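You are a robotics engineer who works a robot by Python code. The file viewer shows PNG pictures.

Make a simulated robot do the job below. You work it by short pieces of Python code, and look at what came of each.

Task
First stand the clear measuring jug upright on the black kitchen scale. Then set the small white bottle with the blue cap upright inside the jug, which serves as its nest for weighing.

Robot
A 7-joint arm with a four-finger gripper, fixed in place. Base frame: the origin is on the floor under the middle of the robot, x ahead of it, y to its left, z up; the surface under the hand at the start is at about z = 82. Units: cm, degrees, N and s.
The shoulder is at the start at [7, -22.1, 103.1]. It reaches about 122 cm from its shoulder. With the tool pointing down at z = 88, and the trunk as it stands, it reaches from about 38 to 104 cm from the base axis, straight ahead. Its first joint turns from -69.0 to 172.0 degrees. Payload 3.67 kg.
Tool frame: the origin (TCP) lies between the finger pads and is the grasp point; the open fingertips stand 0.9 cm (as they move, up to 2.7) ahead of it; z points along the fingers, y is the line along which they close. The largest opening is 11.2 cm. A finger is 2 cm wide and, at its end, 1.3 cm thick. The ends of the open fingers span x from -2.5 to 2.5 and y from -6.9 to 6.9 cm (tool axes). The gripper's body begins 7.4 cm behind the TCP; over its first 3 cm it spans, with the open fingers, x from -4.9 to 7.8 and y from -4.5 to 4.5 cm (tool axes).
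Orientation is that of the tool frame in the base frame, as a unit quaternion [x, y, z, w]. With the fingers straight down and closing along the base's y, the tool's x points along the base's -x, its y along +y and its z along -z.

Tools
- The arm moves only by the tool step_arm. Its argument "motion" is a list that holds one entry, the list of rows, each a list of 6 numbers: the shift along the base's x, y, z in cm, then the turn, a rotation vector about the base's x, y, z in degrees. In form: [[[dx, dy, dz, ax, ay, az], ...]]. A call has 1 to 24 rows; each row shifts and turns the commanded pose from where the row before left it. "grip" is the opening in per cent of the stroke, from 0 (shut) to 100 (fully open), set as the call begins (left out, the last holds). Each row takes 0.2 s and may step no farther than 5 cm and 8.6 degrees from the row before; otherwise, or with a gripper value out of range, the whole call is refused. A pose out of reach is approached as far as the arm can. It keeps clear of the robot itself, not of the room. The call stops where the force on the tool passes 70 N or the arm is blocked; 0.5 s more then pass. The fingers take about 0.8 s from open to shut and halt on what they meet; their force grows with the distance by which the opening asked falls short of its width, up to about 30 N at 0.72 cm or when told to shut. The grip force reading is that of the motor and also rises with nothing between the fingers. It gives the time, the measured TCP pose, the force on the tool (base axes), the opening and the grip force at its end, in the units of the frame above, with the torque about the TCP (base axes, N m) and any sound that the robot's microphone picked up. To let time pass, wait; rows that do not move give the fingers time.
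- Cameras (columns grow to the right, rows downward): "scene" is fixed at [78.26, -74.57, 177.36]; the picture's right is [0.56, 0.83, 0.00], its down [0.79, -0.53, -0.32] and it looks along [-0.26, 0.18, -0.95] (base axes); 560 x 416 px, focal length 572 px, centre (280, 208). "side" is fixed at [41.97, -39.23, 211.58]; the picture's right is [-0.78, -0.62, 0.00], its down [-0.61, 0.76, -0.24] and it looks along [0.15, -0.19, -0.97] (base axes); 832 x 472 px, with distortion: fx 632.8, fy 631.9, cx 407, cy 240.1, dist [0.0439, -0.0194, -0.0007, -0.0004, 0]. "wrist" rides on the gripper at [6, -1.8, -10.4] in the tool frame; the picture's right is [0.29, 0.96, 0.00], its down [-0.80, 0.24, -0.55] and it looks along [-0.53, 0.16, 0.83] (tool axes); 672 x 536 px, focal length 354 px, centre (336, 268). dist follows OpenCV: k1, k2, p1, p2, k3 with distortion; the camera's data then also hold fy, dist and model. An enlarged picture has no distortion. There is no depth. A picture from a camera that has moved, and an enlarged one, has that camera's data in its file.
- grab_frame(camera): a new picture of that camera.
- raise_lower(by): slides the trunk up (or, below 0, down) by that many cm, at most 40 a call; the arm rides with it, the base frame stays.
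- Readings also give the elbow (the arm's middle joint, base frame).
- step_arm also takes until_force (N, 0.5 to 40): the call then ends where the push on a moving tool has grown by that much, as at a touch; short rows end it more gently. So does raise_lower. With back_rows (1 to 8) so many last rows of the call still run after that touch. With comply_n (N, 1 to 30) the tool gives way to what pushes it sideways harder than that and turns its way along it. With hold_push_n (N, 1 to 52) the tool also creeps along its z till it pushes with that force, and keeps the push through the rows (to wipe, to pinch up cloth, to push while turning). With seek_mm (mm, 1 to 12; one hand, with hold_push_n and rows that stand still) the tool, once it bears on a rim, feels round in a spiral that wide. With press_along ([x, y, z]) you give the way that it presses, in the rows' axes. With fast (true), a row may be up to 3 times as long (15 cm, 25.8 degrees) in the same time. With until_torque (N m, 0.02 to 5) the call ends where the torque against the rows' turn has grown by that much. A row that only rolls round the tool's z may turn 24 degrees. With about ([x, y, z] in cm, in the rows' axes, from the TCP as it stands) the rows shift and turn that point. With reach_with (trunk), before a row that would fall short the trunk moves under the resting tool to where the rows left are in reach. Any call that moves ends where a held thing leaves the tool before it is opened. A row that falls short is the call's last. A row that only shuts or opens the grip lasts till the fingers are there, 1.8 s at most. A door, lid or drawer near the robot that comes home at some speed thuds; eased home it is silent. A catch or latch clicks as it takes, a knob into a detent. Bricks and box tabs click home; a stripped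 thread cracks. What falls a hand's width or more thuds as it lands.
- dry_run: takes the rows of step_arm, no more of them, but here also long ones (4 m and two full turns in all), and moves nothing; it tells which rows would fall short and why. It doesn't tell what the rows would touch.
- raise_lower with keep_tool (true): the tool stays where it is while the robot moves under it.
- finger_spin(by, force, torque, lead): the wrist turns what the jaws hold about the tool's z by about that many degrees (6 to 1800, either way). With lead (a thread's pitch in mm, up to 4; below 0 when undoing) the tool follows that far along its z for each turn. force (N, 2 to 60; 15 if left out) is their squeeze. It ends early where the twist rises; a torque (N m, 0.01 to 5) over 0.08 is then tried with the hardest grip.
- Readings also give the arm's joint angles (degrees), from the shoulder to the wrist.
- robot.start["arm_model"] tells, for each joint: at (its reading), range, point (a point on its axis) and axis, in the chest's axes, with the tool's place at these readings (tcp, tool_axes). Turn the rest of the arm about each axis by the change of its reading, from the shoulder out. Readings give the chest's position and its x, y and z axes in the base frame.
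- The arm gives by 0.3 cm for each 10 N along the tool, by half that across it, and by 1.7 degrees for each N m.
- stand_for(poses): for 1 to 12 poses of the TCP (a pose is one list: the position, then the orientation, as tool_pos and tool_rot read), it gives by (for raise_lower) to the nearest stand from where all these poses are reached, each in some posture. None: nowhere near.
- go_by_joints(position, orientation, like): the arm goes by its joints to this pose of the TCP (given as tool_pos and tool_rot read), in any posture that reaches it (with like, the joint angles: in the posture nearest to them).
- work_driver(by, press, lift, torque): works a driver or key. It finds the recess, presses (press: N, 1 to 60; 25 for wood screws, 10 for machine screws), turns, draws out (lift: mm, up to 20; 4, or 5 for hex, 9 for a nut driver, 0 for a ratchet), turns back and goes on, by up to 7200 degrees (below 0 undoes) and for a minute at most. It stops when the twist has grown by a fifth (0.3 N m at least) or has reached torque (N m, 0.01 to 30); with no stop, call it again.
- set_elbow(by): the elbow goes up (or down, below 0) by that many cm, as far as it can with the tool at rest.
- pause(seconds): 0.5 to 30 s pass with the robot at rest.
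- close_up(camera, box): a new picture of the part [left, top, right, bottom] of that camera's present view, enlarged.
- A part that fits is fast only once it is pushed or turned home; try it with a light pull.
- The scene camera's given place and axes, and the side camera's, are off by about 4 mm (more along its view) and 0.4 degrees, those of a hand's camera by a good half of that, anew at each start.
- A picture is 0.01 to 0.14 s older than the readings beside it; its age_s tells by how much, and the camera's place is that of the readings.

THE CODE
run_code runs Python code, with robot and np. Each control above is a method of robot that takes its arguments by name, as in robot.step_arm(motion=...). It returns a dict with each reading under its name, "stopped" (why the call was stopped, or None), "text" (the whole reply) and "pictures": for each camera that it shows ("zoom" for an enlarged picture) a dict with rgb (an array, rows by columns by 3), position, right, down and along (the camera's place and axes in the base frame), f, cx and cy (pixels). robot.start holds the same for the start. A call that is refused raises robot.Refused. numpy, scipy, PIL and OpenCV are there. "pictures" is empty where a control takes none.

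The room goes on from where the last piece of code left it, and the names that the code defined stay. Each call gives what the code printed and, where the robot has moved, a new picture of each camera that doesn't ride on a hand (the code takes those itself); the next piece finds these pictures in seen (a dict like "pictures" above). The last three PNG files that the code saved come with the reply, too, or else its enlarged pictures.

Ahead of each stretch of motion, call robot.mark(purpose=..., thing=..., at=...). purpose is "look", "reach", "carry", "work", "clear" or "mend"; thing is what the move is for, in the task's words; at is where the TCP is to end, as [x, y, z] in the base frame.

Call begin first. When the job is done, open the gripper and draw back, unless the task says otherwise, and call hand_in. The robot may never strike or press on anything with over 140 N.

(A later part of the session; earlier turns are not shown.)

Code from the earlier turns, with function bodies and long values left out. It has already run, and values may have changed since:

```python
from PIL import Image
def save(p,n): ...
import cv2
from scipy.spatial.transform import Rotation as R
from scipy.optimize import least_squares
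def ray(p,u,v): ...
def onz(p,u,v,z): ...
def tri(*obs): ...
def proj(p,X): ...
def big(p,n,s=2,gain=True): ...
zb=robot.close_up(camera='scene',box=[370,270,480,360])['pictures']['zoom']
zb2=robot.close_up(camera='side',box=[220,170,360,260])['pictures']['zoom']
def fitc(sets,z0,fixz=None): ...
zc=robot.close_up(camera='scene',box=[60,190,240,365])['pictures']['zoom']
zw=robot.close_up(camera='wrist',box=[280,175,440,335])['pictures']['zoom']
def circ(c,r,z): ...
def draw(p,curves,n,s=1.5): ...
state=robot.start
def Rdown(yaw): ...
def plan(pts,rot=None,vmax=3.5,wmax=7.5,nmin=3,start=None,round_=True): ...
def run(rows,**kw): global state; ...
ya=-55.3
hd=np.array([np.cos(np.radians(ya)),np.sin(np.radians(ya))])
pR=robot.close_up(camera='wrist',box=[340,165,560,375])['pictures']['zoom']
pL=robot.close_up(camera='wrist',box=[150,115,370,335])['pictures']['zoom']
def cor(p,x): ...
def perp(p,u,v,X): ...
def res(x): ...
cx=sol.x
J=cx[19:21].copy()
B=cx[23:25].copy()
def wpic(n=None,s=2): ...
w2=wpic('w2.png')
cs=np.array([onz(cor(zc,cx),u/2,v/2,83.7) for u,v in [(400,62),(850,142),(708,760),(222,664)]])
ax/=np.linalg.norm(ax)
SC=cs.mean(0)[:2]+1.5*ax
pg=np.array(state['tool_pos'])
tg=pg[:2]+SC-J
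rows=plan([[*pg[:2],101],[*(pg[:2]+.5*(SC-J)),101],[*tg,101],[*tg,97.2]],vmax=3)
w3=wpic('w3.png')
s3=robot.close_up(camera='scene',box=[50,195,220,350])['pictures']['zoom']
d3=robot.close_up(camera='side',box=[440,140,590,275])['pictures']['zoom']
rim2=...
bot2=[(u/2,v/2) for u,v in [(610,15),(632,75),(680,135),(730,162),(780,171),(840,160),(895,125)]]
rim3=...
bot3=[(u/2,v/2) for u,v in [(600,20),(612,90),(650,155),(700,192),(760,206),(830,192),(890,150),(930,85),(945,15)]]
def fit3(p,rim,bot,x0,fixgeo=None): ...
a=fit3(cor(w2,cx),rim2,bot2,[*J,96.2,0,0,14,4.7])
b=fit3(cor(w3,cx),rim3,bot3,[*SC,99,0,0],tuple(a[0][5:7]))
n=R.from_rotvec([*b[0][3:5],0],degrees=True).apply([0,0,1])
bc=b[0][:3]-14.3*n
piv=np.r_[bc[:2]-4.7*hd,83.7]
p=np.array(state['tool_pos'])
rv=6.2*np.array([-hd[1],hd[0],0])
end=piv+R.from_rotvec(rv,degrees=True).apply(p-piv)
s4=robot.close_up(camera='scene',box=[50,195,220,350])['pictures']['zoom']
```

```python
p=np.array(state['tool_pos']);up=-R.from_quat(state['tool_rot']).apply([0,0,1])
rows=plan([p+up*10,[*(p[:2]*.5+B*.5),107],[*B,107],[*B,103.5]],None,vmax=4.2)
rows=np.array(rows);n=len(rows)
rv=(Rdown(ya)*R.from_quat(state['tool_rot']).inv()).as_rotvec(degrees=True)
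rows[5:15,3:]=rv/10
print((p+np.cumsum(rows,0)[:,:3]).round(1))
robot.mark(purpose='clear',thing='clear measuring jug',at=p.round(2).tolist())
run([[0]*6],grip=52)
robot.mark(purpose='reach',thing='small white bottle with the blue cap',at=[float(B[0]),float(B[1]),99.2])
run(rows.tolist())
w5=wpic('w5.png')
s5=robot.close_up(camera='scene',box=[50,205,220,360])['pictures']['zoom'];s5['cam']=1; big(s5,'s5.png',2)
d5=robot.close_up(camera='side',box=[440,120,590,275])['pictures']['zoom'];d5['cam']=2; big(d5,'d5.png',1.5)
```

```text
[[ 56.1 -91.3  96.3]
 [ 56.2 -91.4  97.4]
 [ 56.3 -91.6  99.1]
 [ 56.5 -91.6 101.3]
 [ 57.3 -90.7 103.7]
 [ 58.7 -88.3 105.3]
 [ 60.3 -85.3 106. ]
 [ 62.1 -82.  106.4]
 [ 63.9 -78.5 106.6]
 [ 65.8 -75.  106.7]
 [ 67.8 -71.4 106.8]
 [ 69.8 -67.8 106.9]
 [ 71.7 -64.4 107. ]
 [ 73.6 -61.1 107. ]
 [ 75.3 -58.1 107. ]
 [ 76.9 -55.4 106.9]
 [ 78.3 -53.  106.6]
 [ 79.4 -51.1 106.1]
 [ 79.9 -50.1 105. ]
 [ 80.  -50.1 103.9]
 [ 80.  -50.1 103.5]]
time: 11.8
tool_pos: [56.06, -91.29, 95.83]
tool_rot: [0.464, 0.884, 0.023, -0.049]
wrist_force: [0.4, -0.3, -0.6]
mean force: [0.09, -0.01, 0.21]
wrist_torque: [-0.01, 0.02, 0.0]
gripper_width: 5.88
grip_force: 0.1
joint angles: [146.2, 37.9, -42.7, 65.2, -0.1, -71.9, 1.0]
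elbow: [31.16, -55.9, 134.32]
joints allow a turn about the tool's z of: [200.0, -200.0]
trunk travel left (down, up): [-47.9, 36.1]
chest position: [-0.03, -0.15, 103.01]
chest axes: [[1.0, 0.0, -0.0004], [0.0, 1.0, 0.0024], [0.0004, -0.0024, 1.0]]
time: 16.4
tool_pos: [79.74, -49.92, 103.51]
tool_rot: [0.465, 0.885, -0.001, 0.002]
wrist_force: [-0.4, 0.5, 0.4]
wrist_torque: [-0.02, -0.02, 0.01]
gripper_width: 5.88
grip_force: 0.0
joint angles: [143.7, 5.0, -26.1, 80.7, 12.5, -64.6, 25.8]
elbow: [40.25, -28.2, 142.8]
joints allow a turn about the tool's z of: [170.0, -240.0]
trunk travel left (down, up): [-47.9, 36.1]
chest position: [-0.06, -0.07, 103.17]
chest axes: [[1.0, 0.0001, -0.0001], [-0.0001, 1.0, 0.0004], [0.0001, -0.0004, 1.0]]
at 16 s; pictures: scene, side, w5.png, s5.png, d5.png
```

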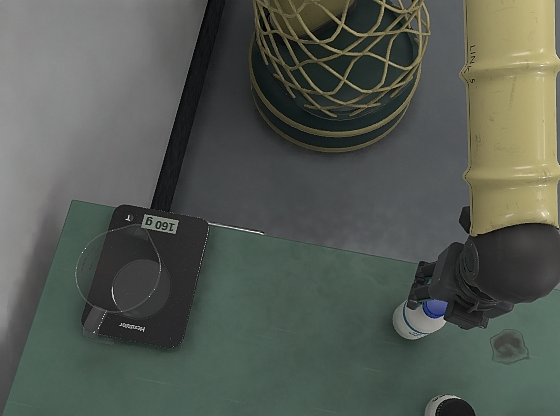

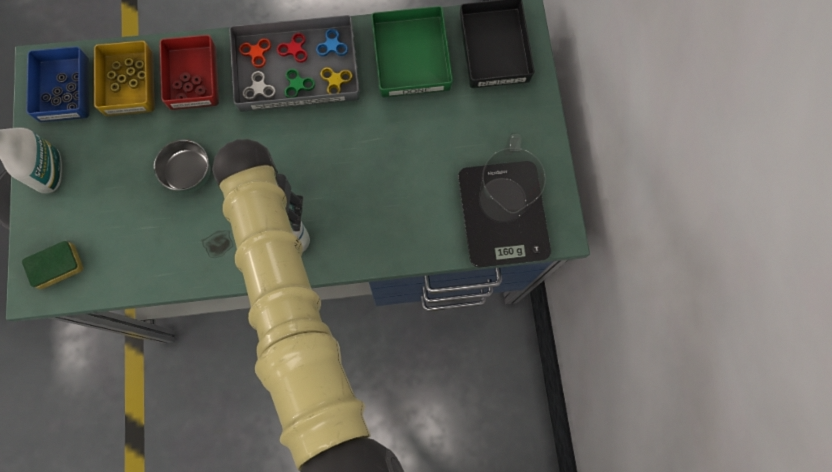

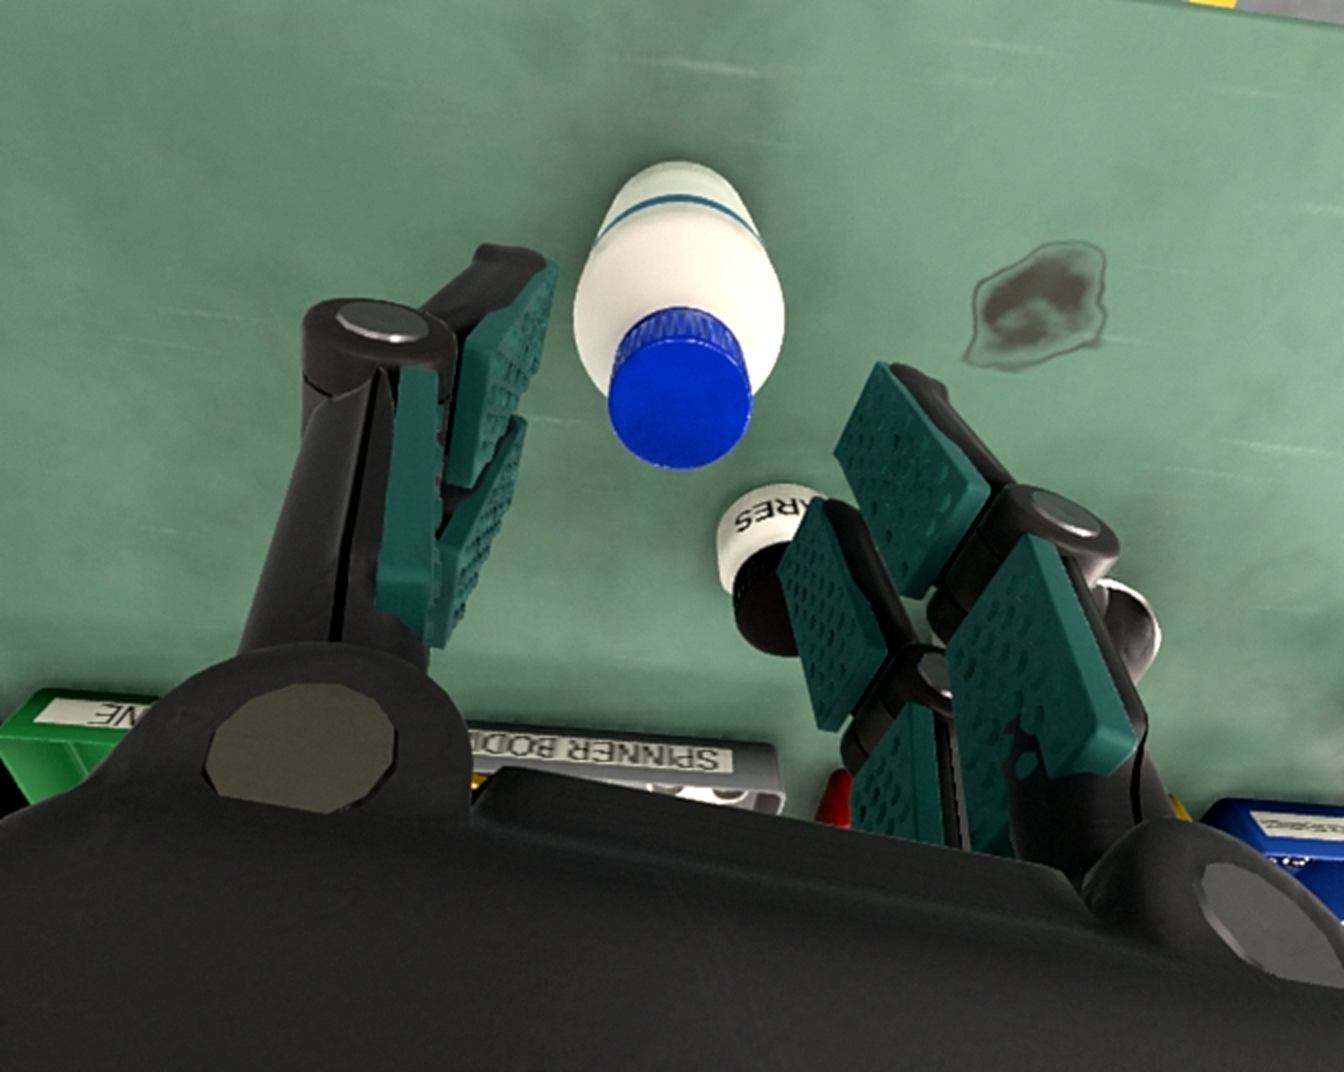

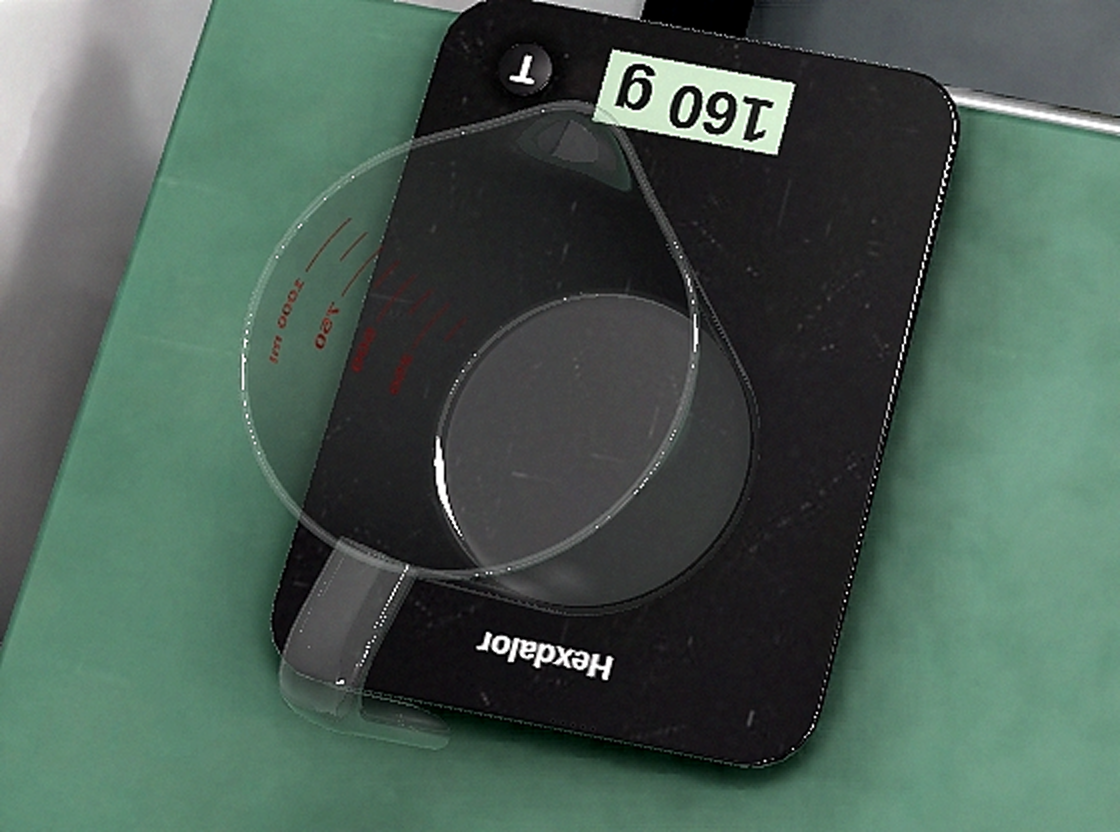

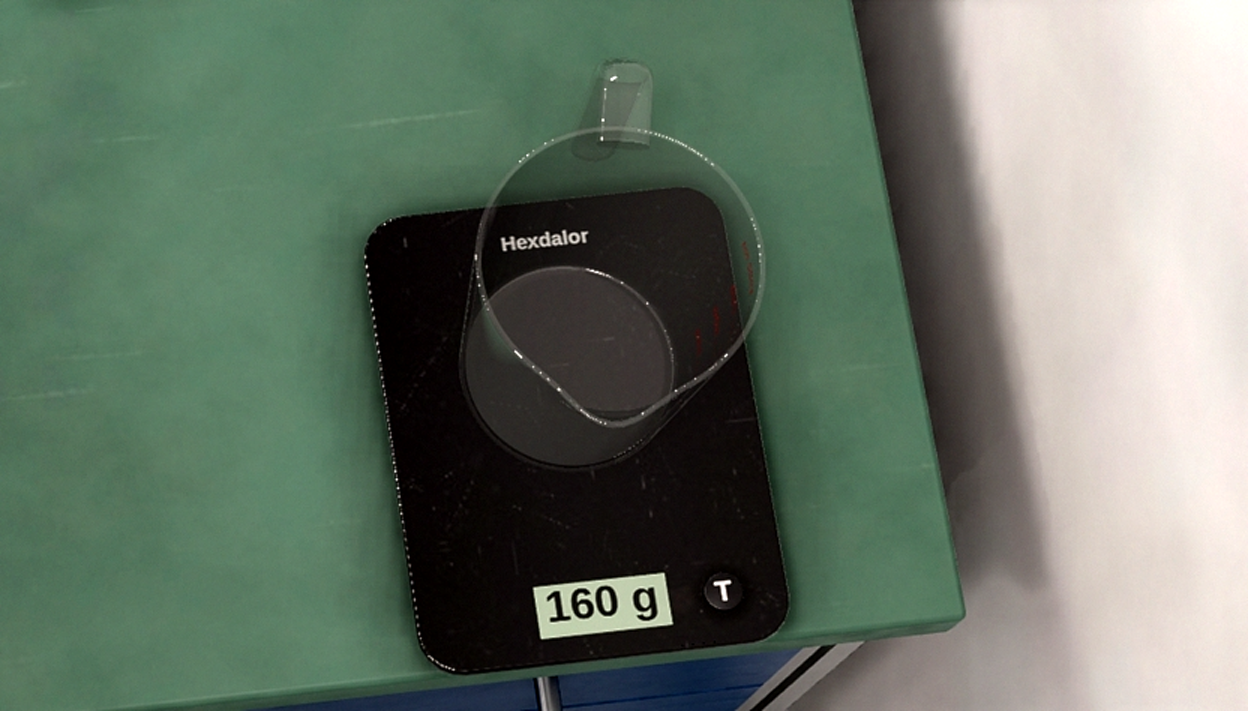

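```python
rs=[(u/2,v/2) for u,v in [(243,380),(255,300),(290,235),(350,177),(258,455),(300,520),(360,560),(440,575),(530,562),(600,526),(660,465),(692,390),(696,330)]]
rd=[(u/1.5,v/1.5) for u,v in [(478,260),(490,200),(525,157),(580,131),(650,132),(710,160),(750,210),(763,270),(750,322),(488,305)]]
jf=fitc([(cor(s5,cx),rs),(cor(d5,cx),rd)],98);print(jf)
print('bottom',tri((cor(s5,cx),596/2,450/2),(cor(d5,cx),569/1.5,366/1.5)))
q=cor(w5,cx)
print('cap',tri((q,680/2,403/2),(cor(zw,cx),324,421),(cor(zb,cx),508/1.5,242/1.5),(cor(zb2,cx),365,255)))
for z in (98.4,98.8,99.2):
    X=onz(q,340,201.5,z);print(z,X.round(2),w5['T'][1].inv().apply(X-w5['T'][0]).round(2),np.linalg.norm(onz(q,609/2,403/2,z)-onz(q,751/2,403/2,z)).round(2),np.linalg.norm(onz(cor(zb,cx),428/1.5,242/1.5,z)-onz(cor(zb,cx),589/1.5,242/1.5,z)).round(2))
cv=[circ(B,1.6,98.8),circ(B,1.6,96.8),circ(B,3.1,82),circ(B,3.1,92.5)]
z5=robot.close_up(camera='wrist',box=[250,70,440,245])['pictures']['zoom'];z5['cam']=0;z5['T']=w5['T']
draw(cor(zw,cx),cv,'a.png');draw(cor(z5,cx),cv,'b.png')
```

```text
(array([ 58.66, -67.99,  22.41, 183.56]), np.float64(0.55))
bottom (array([ 51.  , -83.92,  83.71]), [0.04, 0.04])
cap (array([ 79.94, -50.08,  98.83]), [0.05, 0.01, 0.04, 0.02])
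98.4 [ 80.04 -50.23  98.4 ] [-0.4   0.07  5.11] 3.23 3.18
98.8 [ 79.91 -50.12  98.8 ] [-0.24  0.02  4.71] 3.14 3.17
99.2 [ 79.77 -50.02  99.2 ] [-0.08 -0.03  4.31] 3.06 3.15
at 16 s; pictures: a.png, b.png
```

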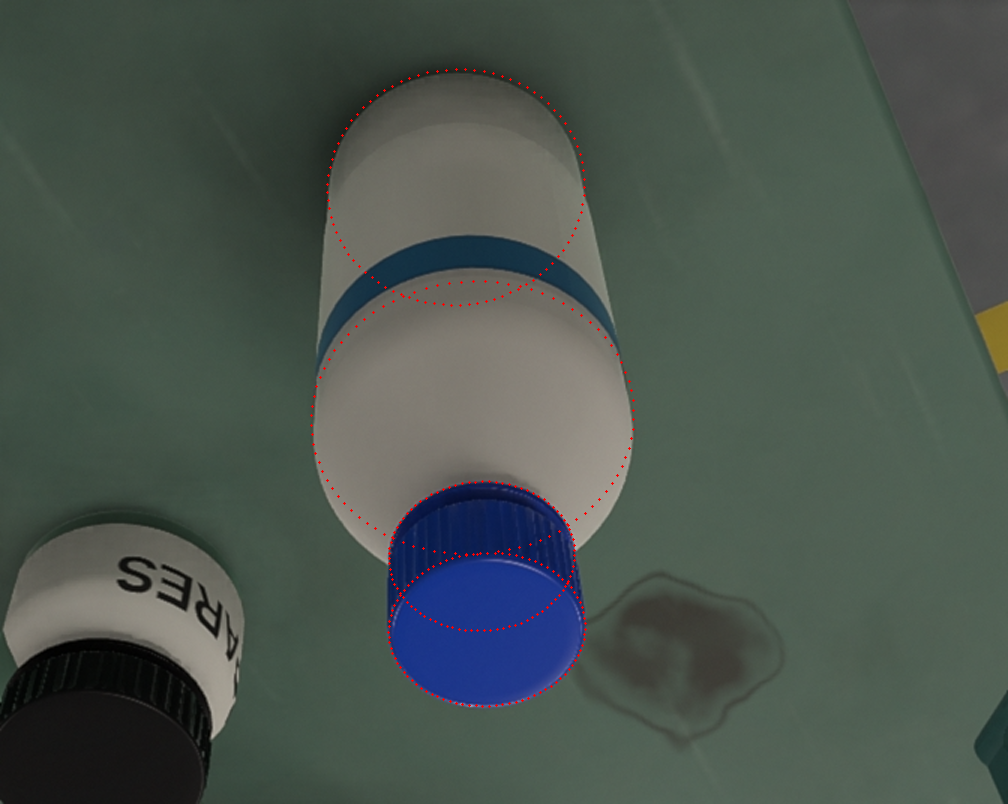

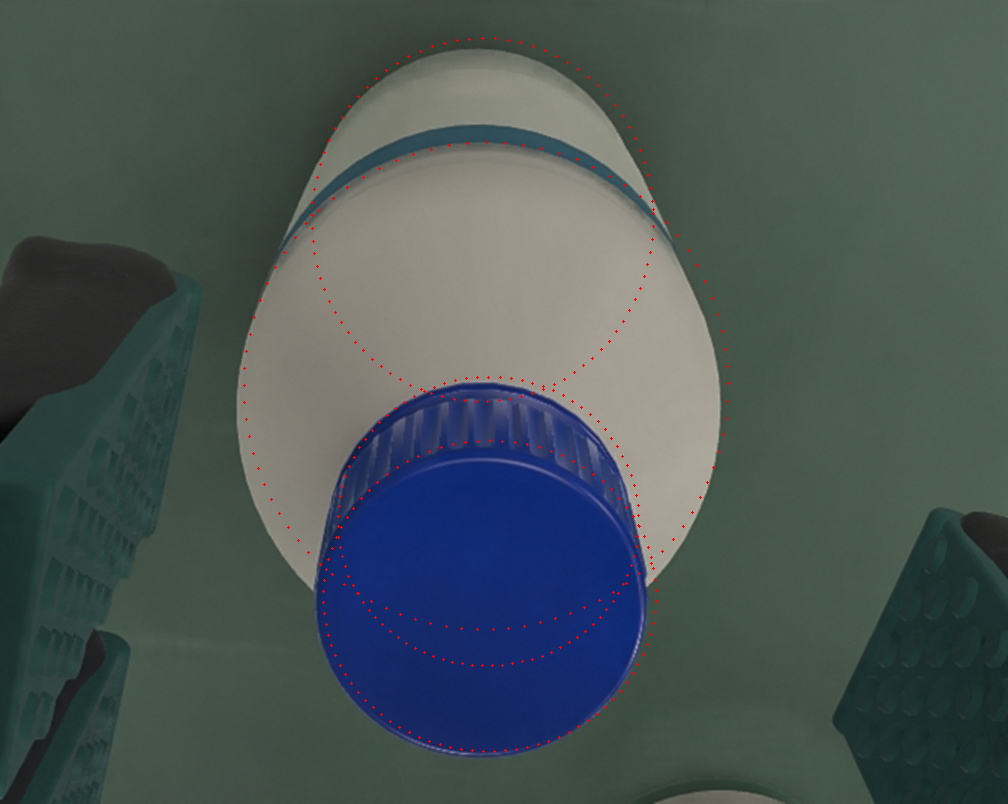

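```python
print([fitc([s],98.1,98.1) for s in [(cor(s5,cx),rs),(cor(d5,cx),rd)]])
B=np.array([79.9,-50.1])
robot.mark(purpose='reach',thing='small white bottle with the blue cap',at=[79.9,-50.1,99.2])
run(plan([[79.85,-50.05,99.2]],None,vmax=2))
if state['stopped'] is None and np.linalg.norm(state['wrist_force'])<3 and np.linalg.norm(np.array(state['tool_pos'])[:2]-B)<0.35:
    run([[0]*6],grip=0)
w6=wpic('w6.png')
```

```text
[(array([ 51.06, -83.87,   5.93,  98.1 ]), np.float64(0.035)), (array([ 51.04, -83.95,   5.91,  98.1 ]), np.float64(0.022))]
time: 17.5
tool_pos: [79.8, -50.0, 99.24]
tool_rot: [0.465, 0.885, 0.0, 0.002]
wrist_force: [1.0, 0.5, 0.4]
wrist_torque: [-0.04, 0.03, 0.01]
gripper_width: 5.88
grip_force: 0.1
joint angles: [141.7, 5.7, -25.4, 82.4, 12.8, -60.7, 25.5]
elbow: [41.51, -29.05, 141.82]
joints allow a turn about the tool's z of: [170.0, -240.0]
trunk travel left (down, up): [-47.9, 36.1]
chest position: [-0.07, -0.06, 103.17]
chest axes: [[1.0, 0.0, -0.0001], [0.0, 1.0, 0.0003], [0.0001, -0.0003, 1.0]]
time: 18.3
tool_pos: [79.8, -50.0, 99.2]
tool_rot: [0.465, 0.885, 0.0, 0.002]
wrist_force: [-1.1, -0.2, 0.4]
mean force: [0.22, 0.16, 0.61]
wrist_torque: [-0.01, 0.01, -0.03]
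gripper_width: 2.93
grip_force: 30.3
joint angles: [141.7, 5.7, -25.4, 82.5, 12.9, -60.7, 25.5]
elbow: [41.56, -29.03, 141.44]
joints allow a turn about the tool's z of: [170.0, -240.0]
trunk travel left (down, up): [-47.9, 36.1]
chest position: [-0.06, -0.08, 103.16]
chest axes: [[1.0, 0.0, -0.0002], [0.0, 1.0, 0.0005], [0.0002, -0.0005, 1.0]]
at 18 s; pictures: scene, side, w6.png
```

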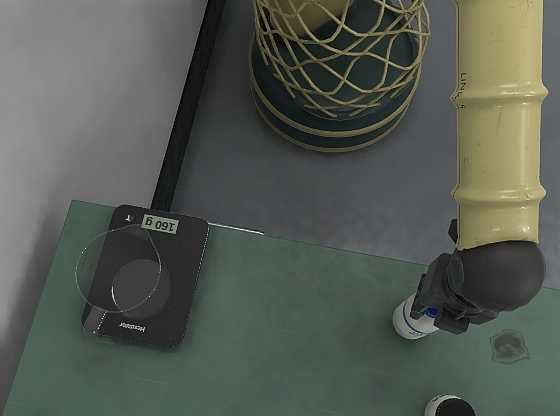

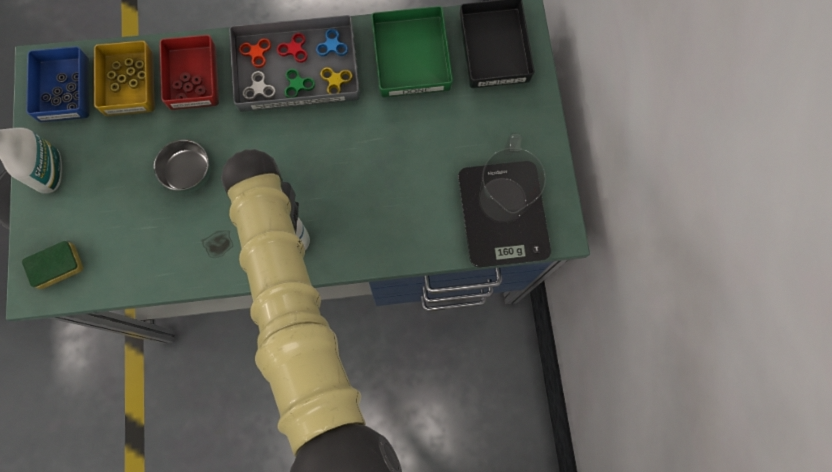

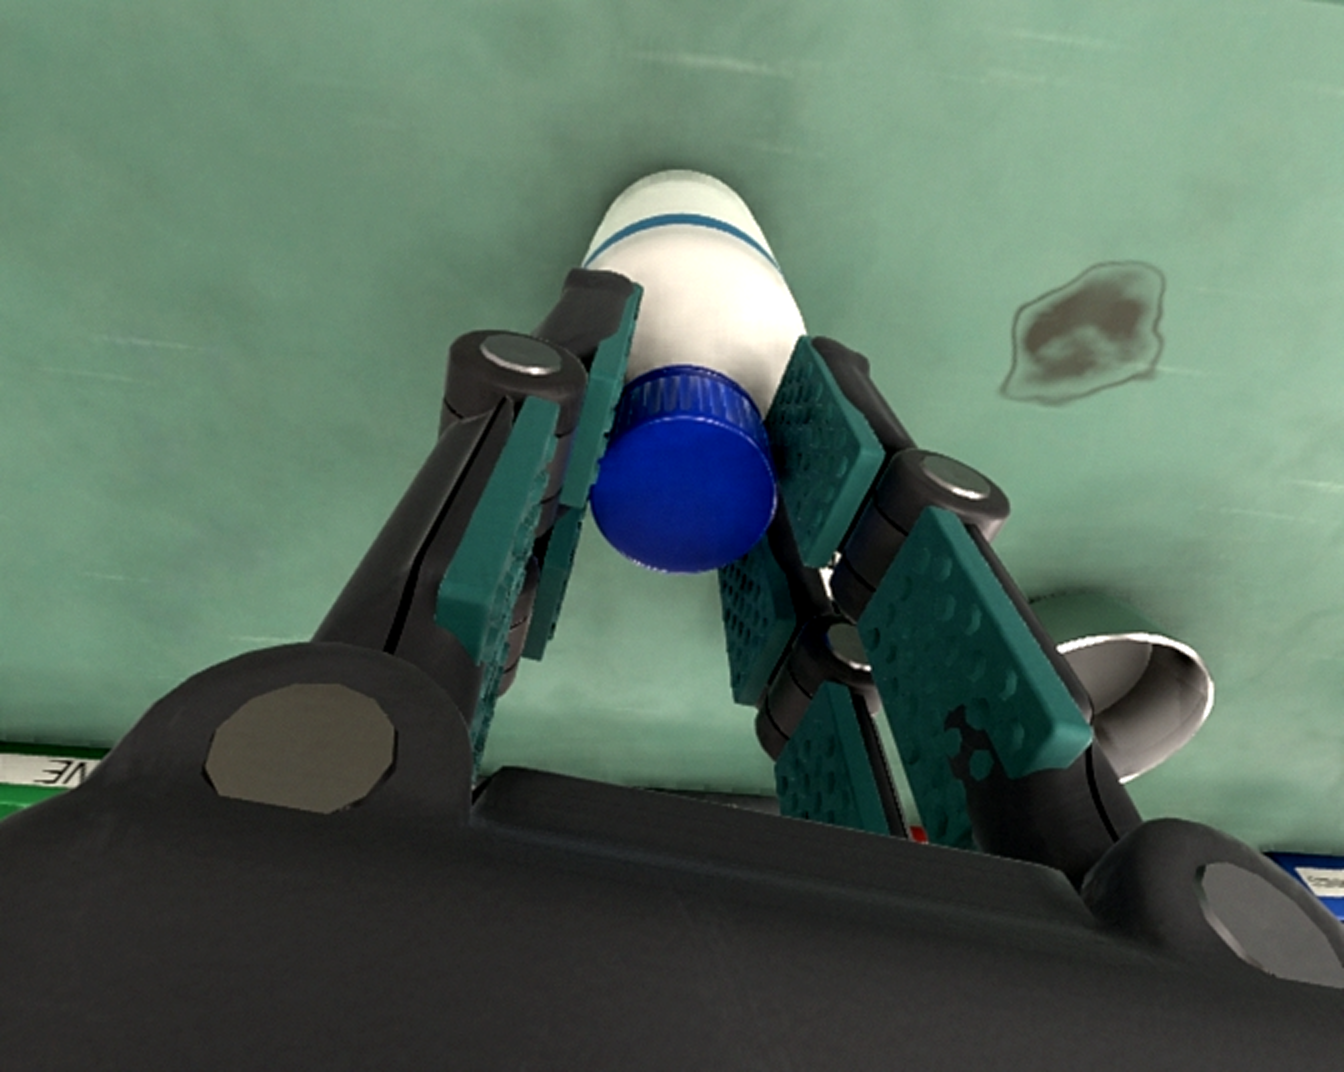

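```python
J2=np.array([51.03,-83.9]);p=np.array(state['tool_pos'])
rows=plan([[*p[:2],112],[*(p[:2]*.55+J2*.45),121],[*J2,121],[*J2,117.3]],Rdown(ya),vmax=3.6)
P=p+np.cumsum(rows,0)[:,:3];print(np.c_[P,np.linalg.norm(P[:,:2]-J2,axis=1)].round(1))
dr=robot.dry_run(motion=[rows])['text'];print(dr)
if 'every row is in reach' in dr:
    robot.mark(purpose='carry',thing='small white bottle with the blue cap',at=[51.03,-83.9,101.4])
    run(rows)
w7=wpic('w7.png')
s7=robot.close_up(camera='scene',box=[0,195,220,360])['pictures']['zoom'];s7['cam']=1; big(s7,'s7.png',2)
```

```text
[[ 79.8 -50.   99.5  44.5]
 [ 79.8 -50.  100.4  44.5]
 [ 79.8 -50.  101.7  44.5]
 [ 79.8 -50.  103.6  44.4]
 [ 79.7 -50.1 105.8  44.3]
 [ 79.4 -50.5 108.4  43.8]
 [ 78.5 -51.5 111.   42.4]
 [ 77.  -53.3 113.2  40.2]
 [ 75.2 -55.4 115.1  37.3]
 [ 73.1 -57.8 116.6  34.2]
 [ 71.  -60.4 118.   30.8]
 [ 68.7 -63.1 119.1  27.3]
 [ 66.3 -65.9 119.9  23.7]
 [ 64.  -68.6 120.5  20.1]
 [ 61.7 -71.3 120.9  16.6]
 [ 59.6 -73.9 121.   13.2]
 [ 57.5 -76.3 121.   10. ]
 [ 55.6 -78.5 120.9   7.1]
 [ 53.9 -80.5 120.7   4.5]
 [ 52.5 -82.2 120.4   2.2]
 [ 51.4 -83.5 119.7   0.5]
 [ 51.  -83.9 118.5   0. ]
 [ 51.  -83.9 117.6   0. ]
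 [ 51.  -83.9 117.3   0. ]]
every row is in reach
time: 20.2
tool_pos: [77.63, -52.67, 112.28]
tool_rot: [0.464, 0.886, 0.001, 0.002]
wrist_force: [-0.7, -0.9, 0.3]
wrist_torque: [0.0, -0.04, -0.01]
gripper_width: 0.04
grip_force: 24.4
joint angles: [148.1, 5.7, -28.7, 76.8, 10.9, -72.4, 24.6]
elbow: [37.19, -29.16, 145.2]
joints allow a turn about the tool's z of: [170.0, -240.0]
trunk travel left (down, up): [-47.9, 36.1]
chest position: [-0.07, -0.18, 103.06]
chest axes: [[1.0, 0.0002, 0.0007], [-0.0002, 1.0, 0.0007], [-0.0007, -0.0007, 1.0]]
stopped in row 8: the held thing left the tool; the commanded pose is now the measured one
at 20 s; pictures: scene, side, w7.png, s7.png
```

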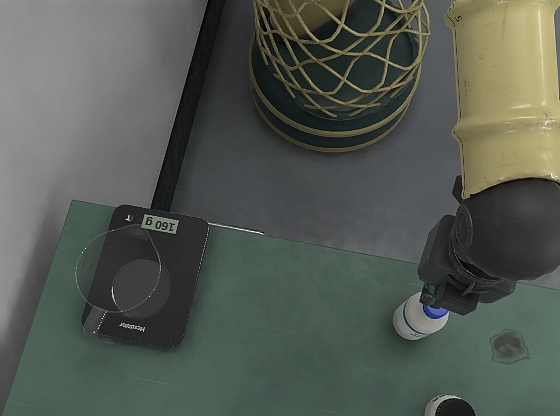

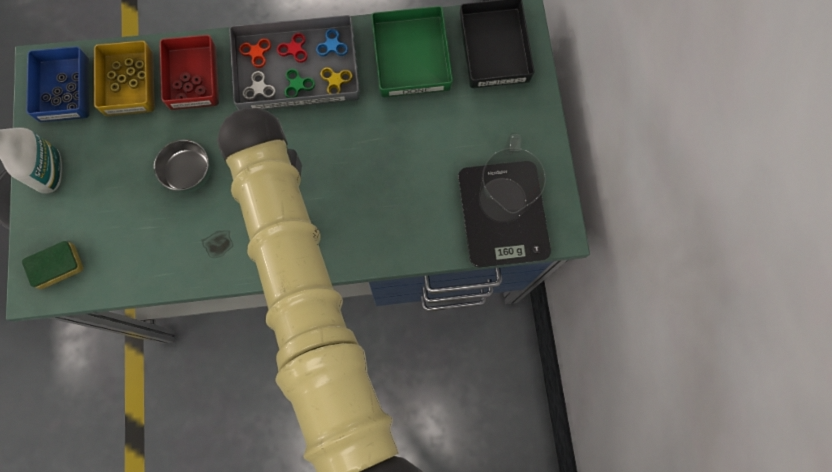

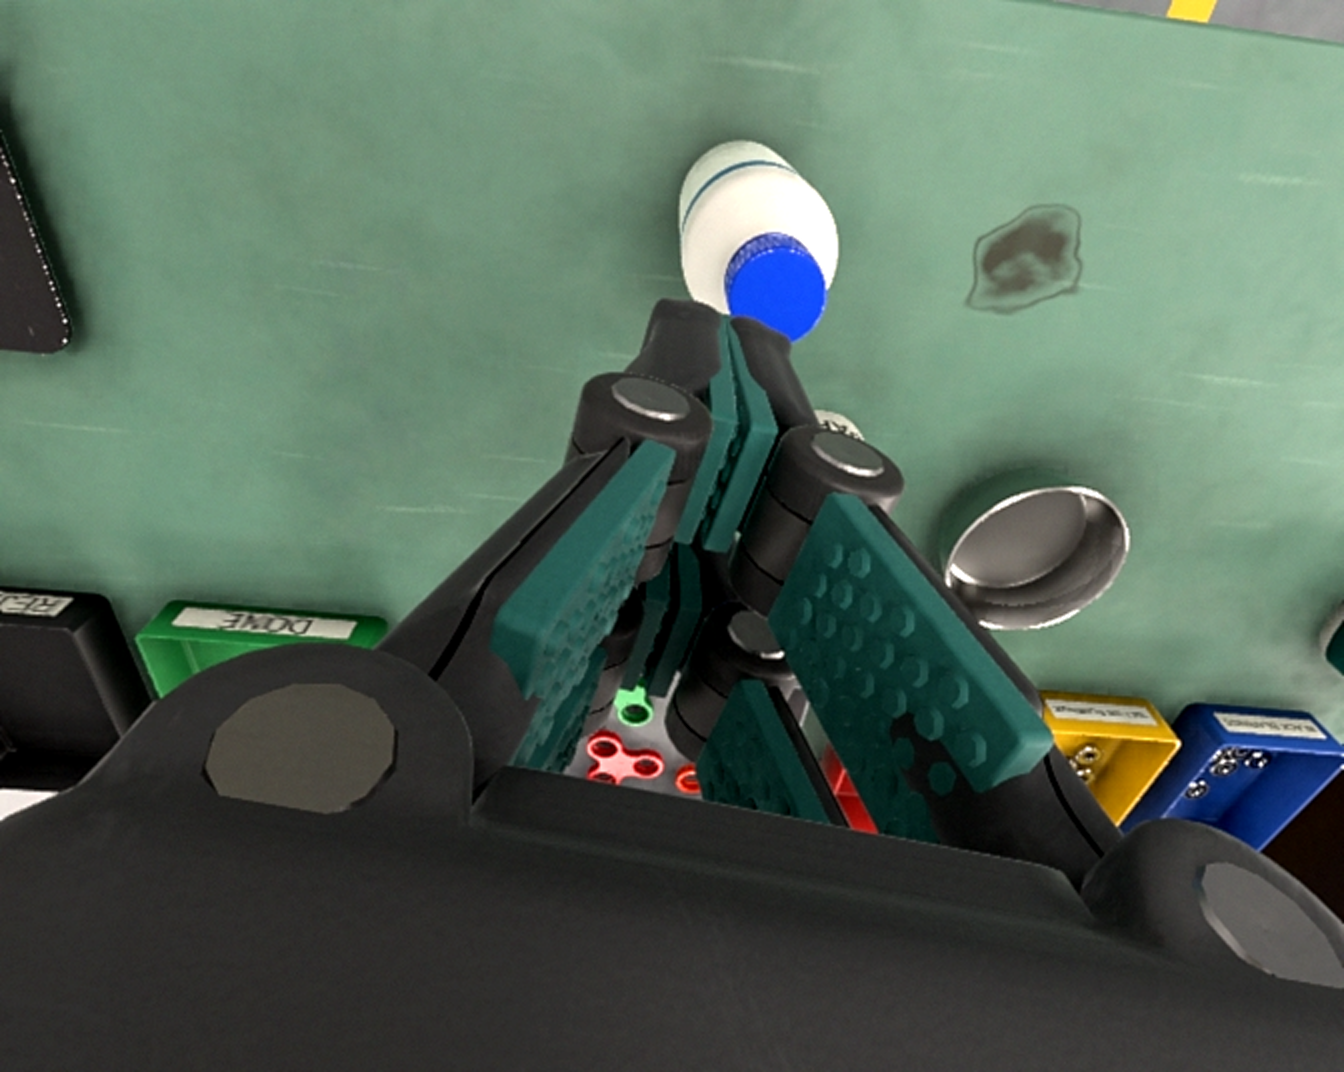

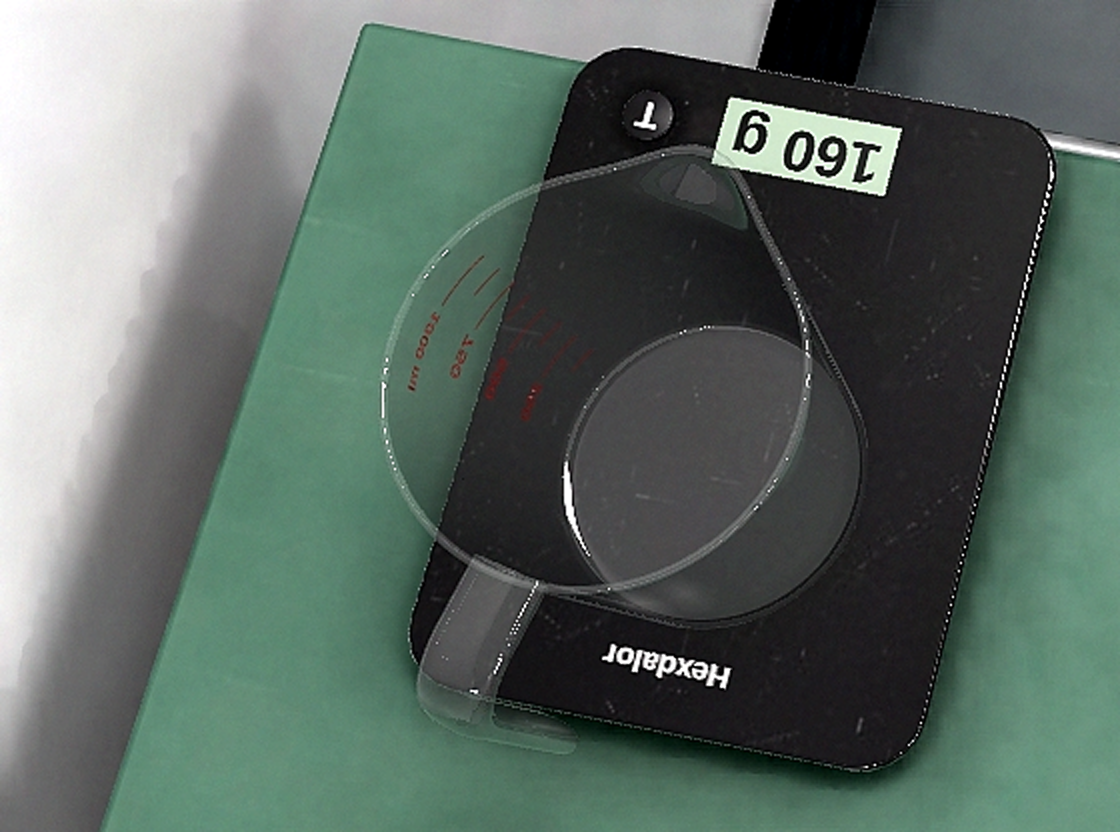

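```python
print({k:v for k,v in state.items() if k not in('pictures','text')})
zb7=robot.close_up(camera='scene',box=[370,270,480,360])['pictures']['zoom'];zb7['cam']=1
z7=robot.close_up(camera='wrist',box=[310,55,460,185])['pictures']['zoom'];z7['cam']=0;z7['T']=w7['T']
cv=[circ(B,1.6,98.8),circ(B,1.6,96.8),circ(B,3.1,82),circ(B,3.1,92.5)]
draw(cor(zb7,cx),cv,'a.png');draw(cor(z7,cx),cv,'b.png')
print(onz(cor(w7,cx),776/2,296/2,98.8))
```

```text
{'stopped': 'stopped in row 8: the held thing left the tool; the commanded pose is now the measured one', 'time': 20.2, 'tool_pos': [77.63, -52.67, 112.28], 'tool_rot': [0.464, 0.886, 0.001, 0.002], 'wrist_force': [-0.7, -0.9, 0.3], 'wrist_torque': [0.0, -0.04, -0.01], 'gripper_width': 0.04, 'grip_force': 24.4, 'joint angles': [148.1, 5.7, -28.7, 76.8, 10.9, -72.4, 24.6], 'elbow': [37.19, -29.16, 145.2], "joints allow a turn about the tool's z of": [170.0, -240.0], 'trunk travel left (down, up)': [-47.9, 36.1], 'chest position': [-0.07, -0.18, 103.06], 'chest axes': [[1.0, 0.0002, 0.0007], [-0.0002, 1.0, 0.0007], [-0.0007, -0.0007, 1.0]], 'stopped in row 8': 'the held thing left the tool; the commanded pose is now the measured one'}
[ 79.7179726  -50.19125627  98.8       ]
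at 20 s; pictures: a.png, b.png
```

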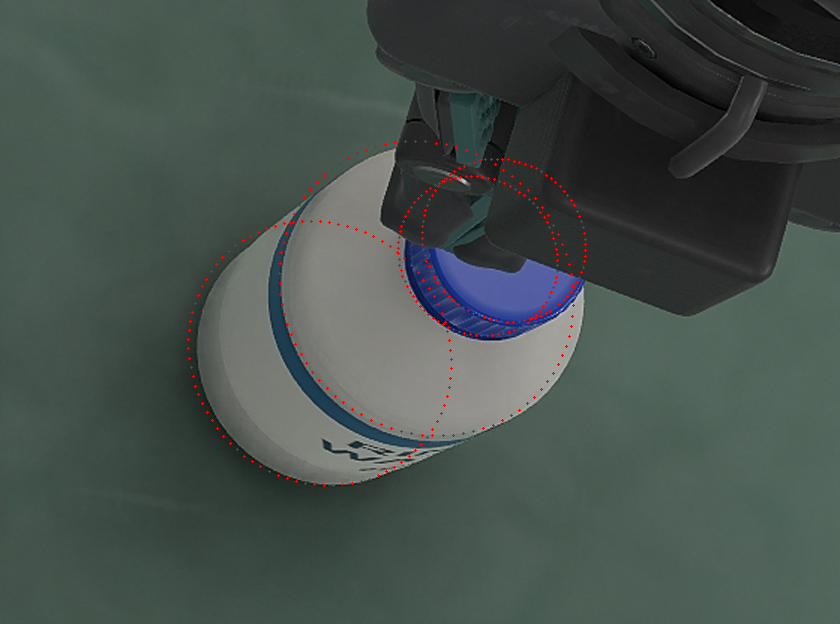

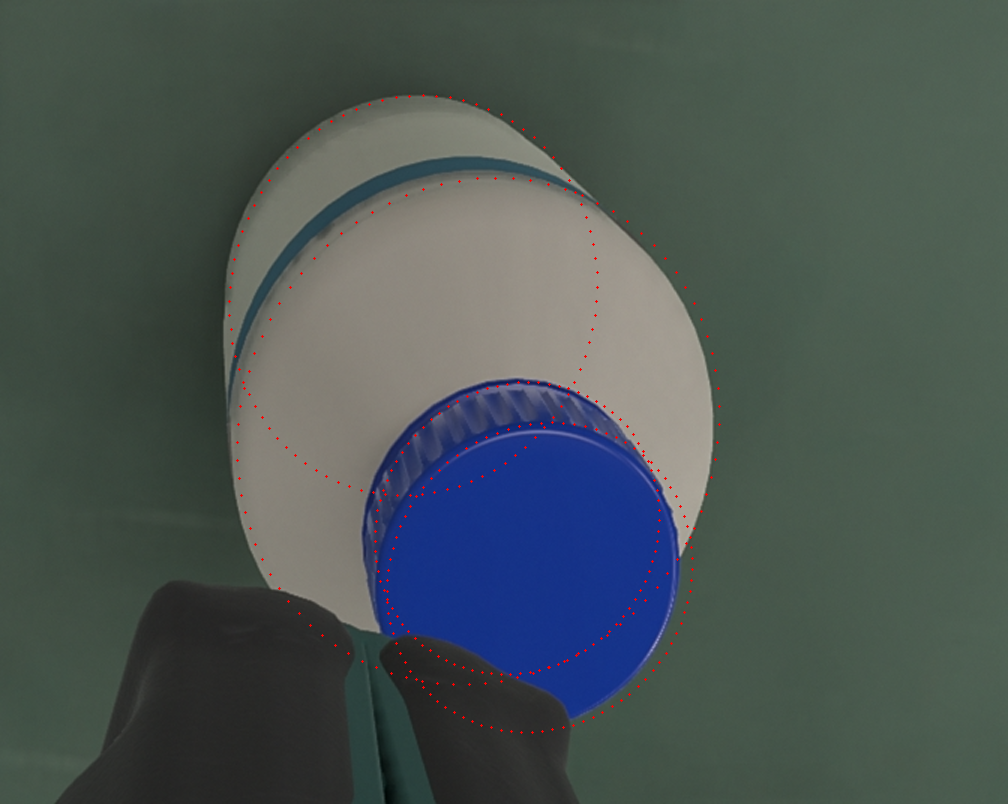

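```python
def tx(p,u,v,x=2.5):
    o,d=ray(cor(p,cx),u,v);P,Rr=p['T'];o=Rr.inv().apply(o-P);d=Rr.inv().apply(d);return (o+d*(x-o[0])/d[0]).round(2)
print('w1',tx(pL,588/1.5,60/1.5),tx(pL,470/1.5,222/1.5),tx(pR,450/1.5,54/1.5),tx(pR,617/1.5,292/1.5))
def crop(p,box,n,s=5):
    a=np.asarray(p['rgb']).astype(float)[box[1]:box[3],box[0]:box[2]];a=np.clip((a/160)**.7*255,0,255)
    Image.fromarray(cv2.resize(a.astype(np.uint8),None,fx=s,fy=s,interpolation=cv2.INTER_CUBIC)).save(n)
crop(w6,[240,120,480,360],'c6.png');crop(w2,[240,120,480,360],'c2.png')
z8=robot.close_up(camera='wrist',box=[260,135,480,360])['pictures']['zoom'];z8['cam']=0;z8['T']=w7['T'];big(z8,'z8.png',2)
```

```text
w1 [ 2.5  -2.96  3.03] [ 2.5  -3.11 -1.75] [2.5  2.95 2.98] [ 2.5   3.05 -1.76]
at 20 s; pictures: c6.png, c2.png, z8.png
```

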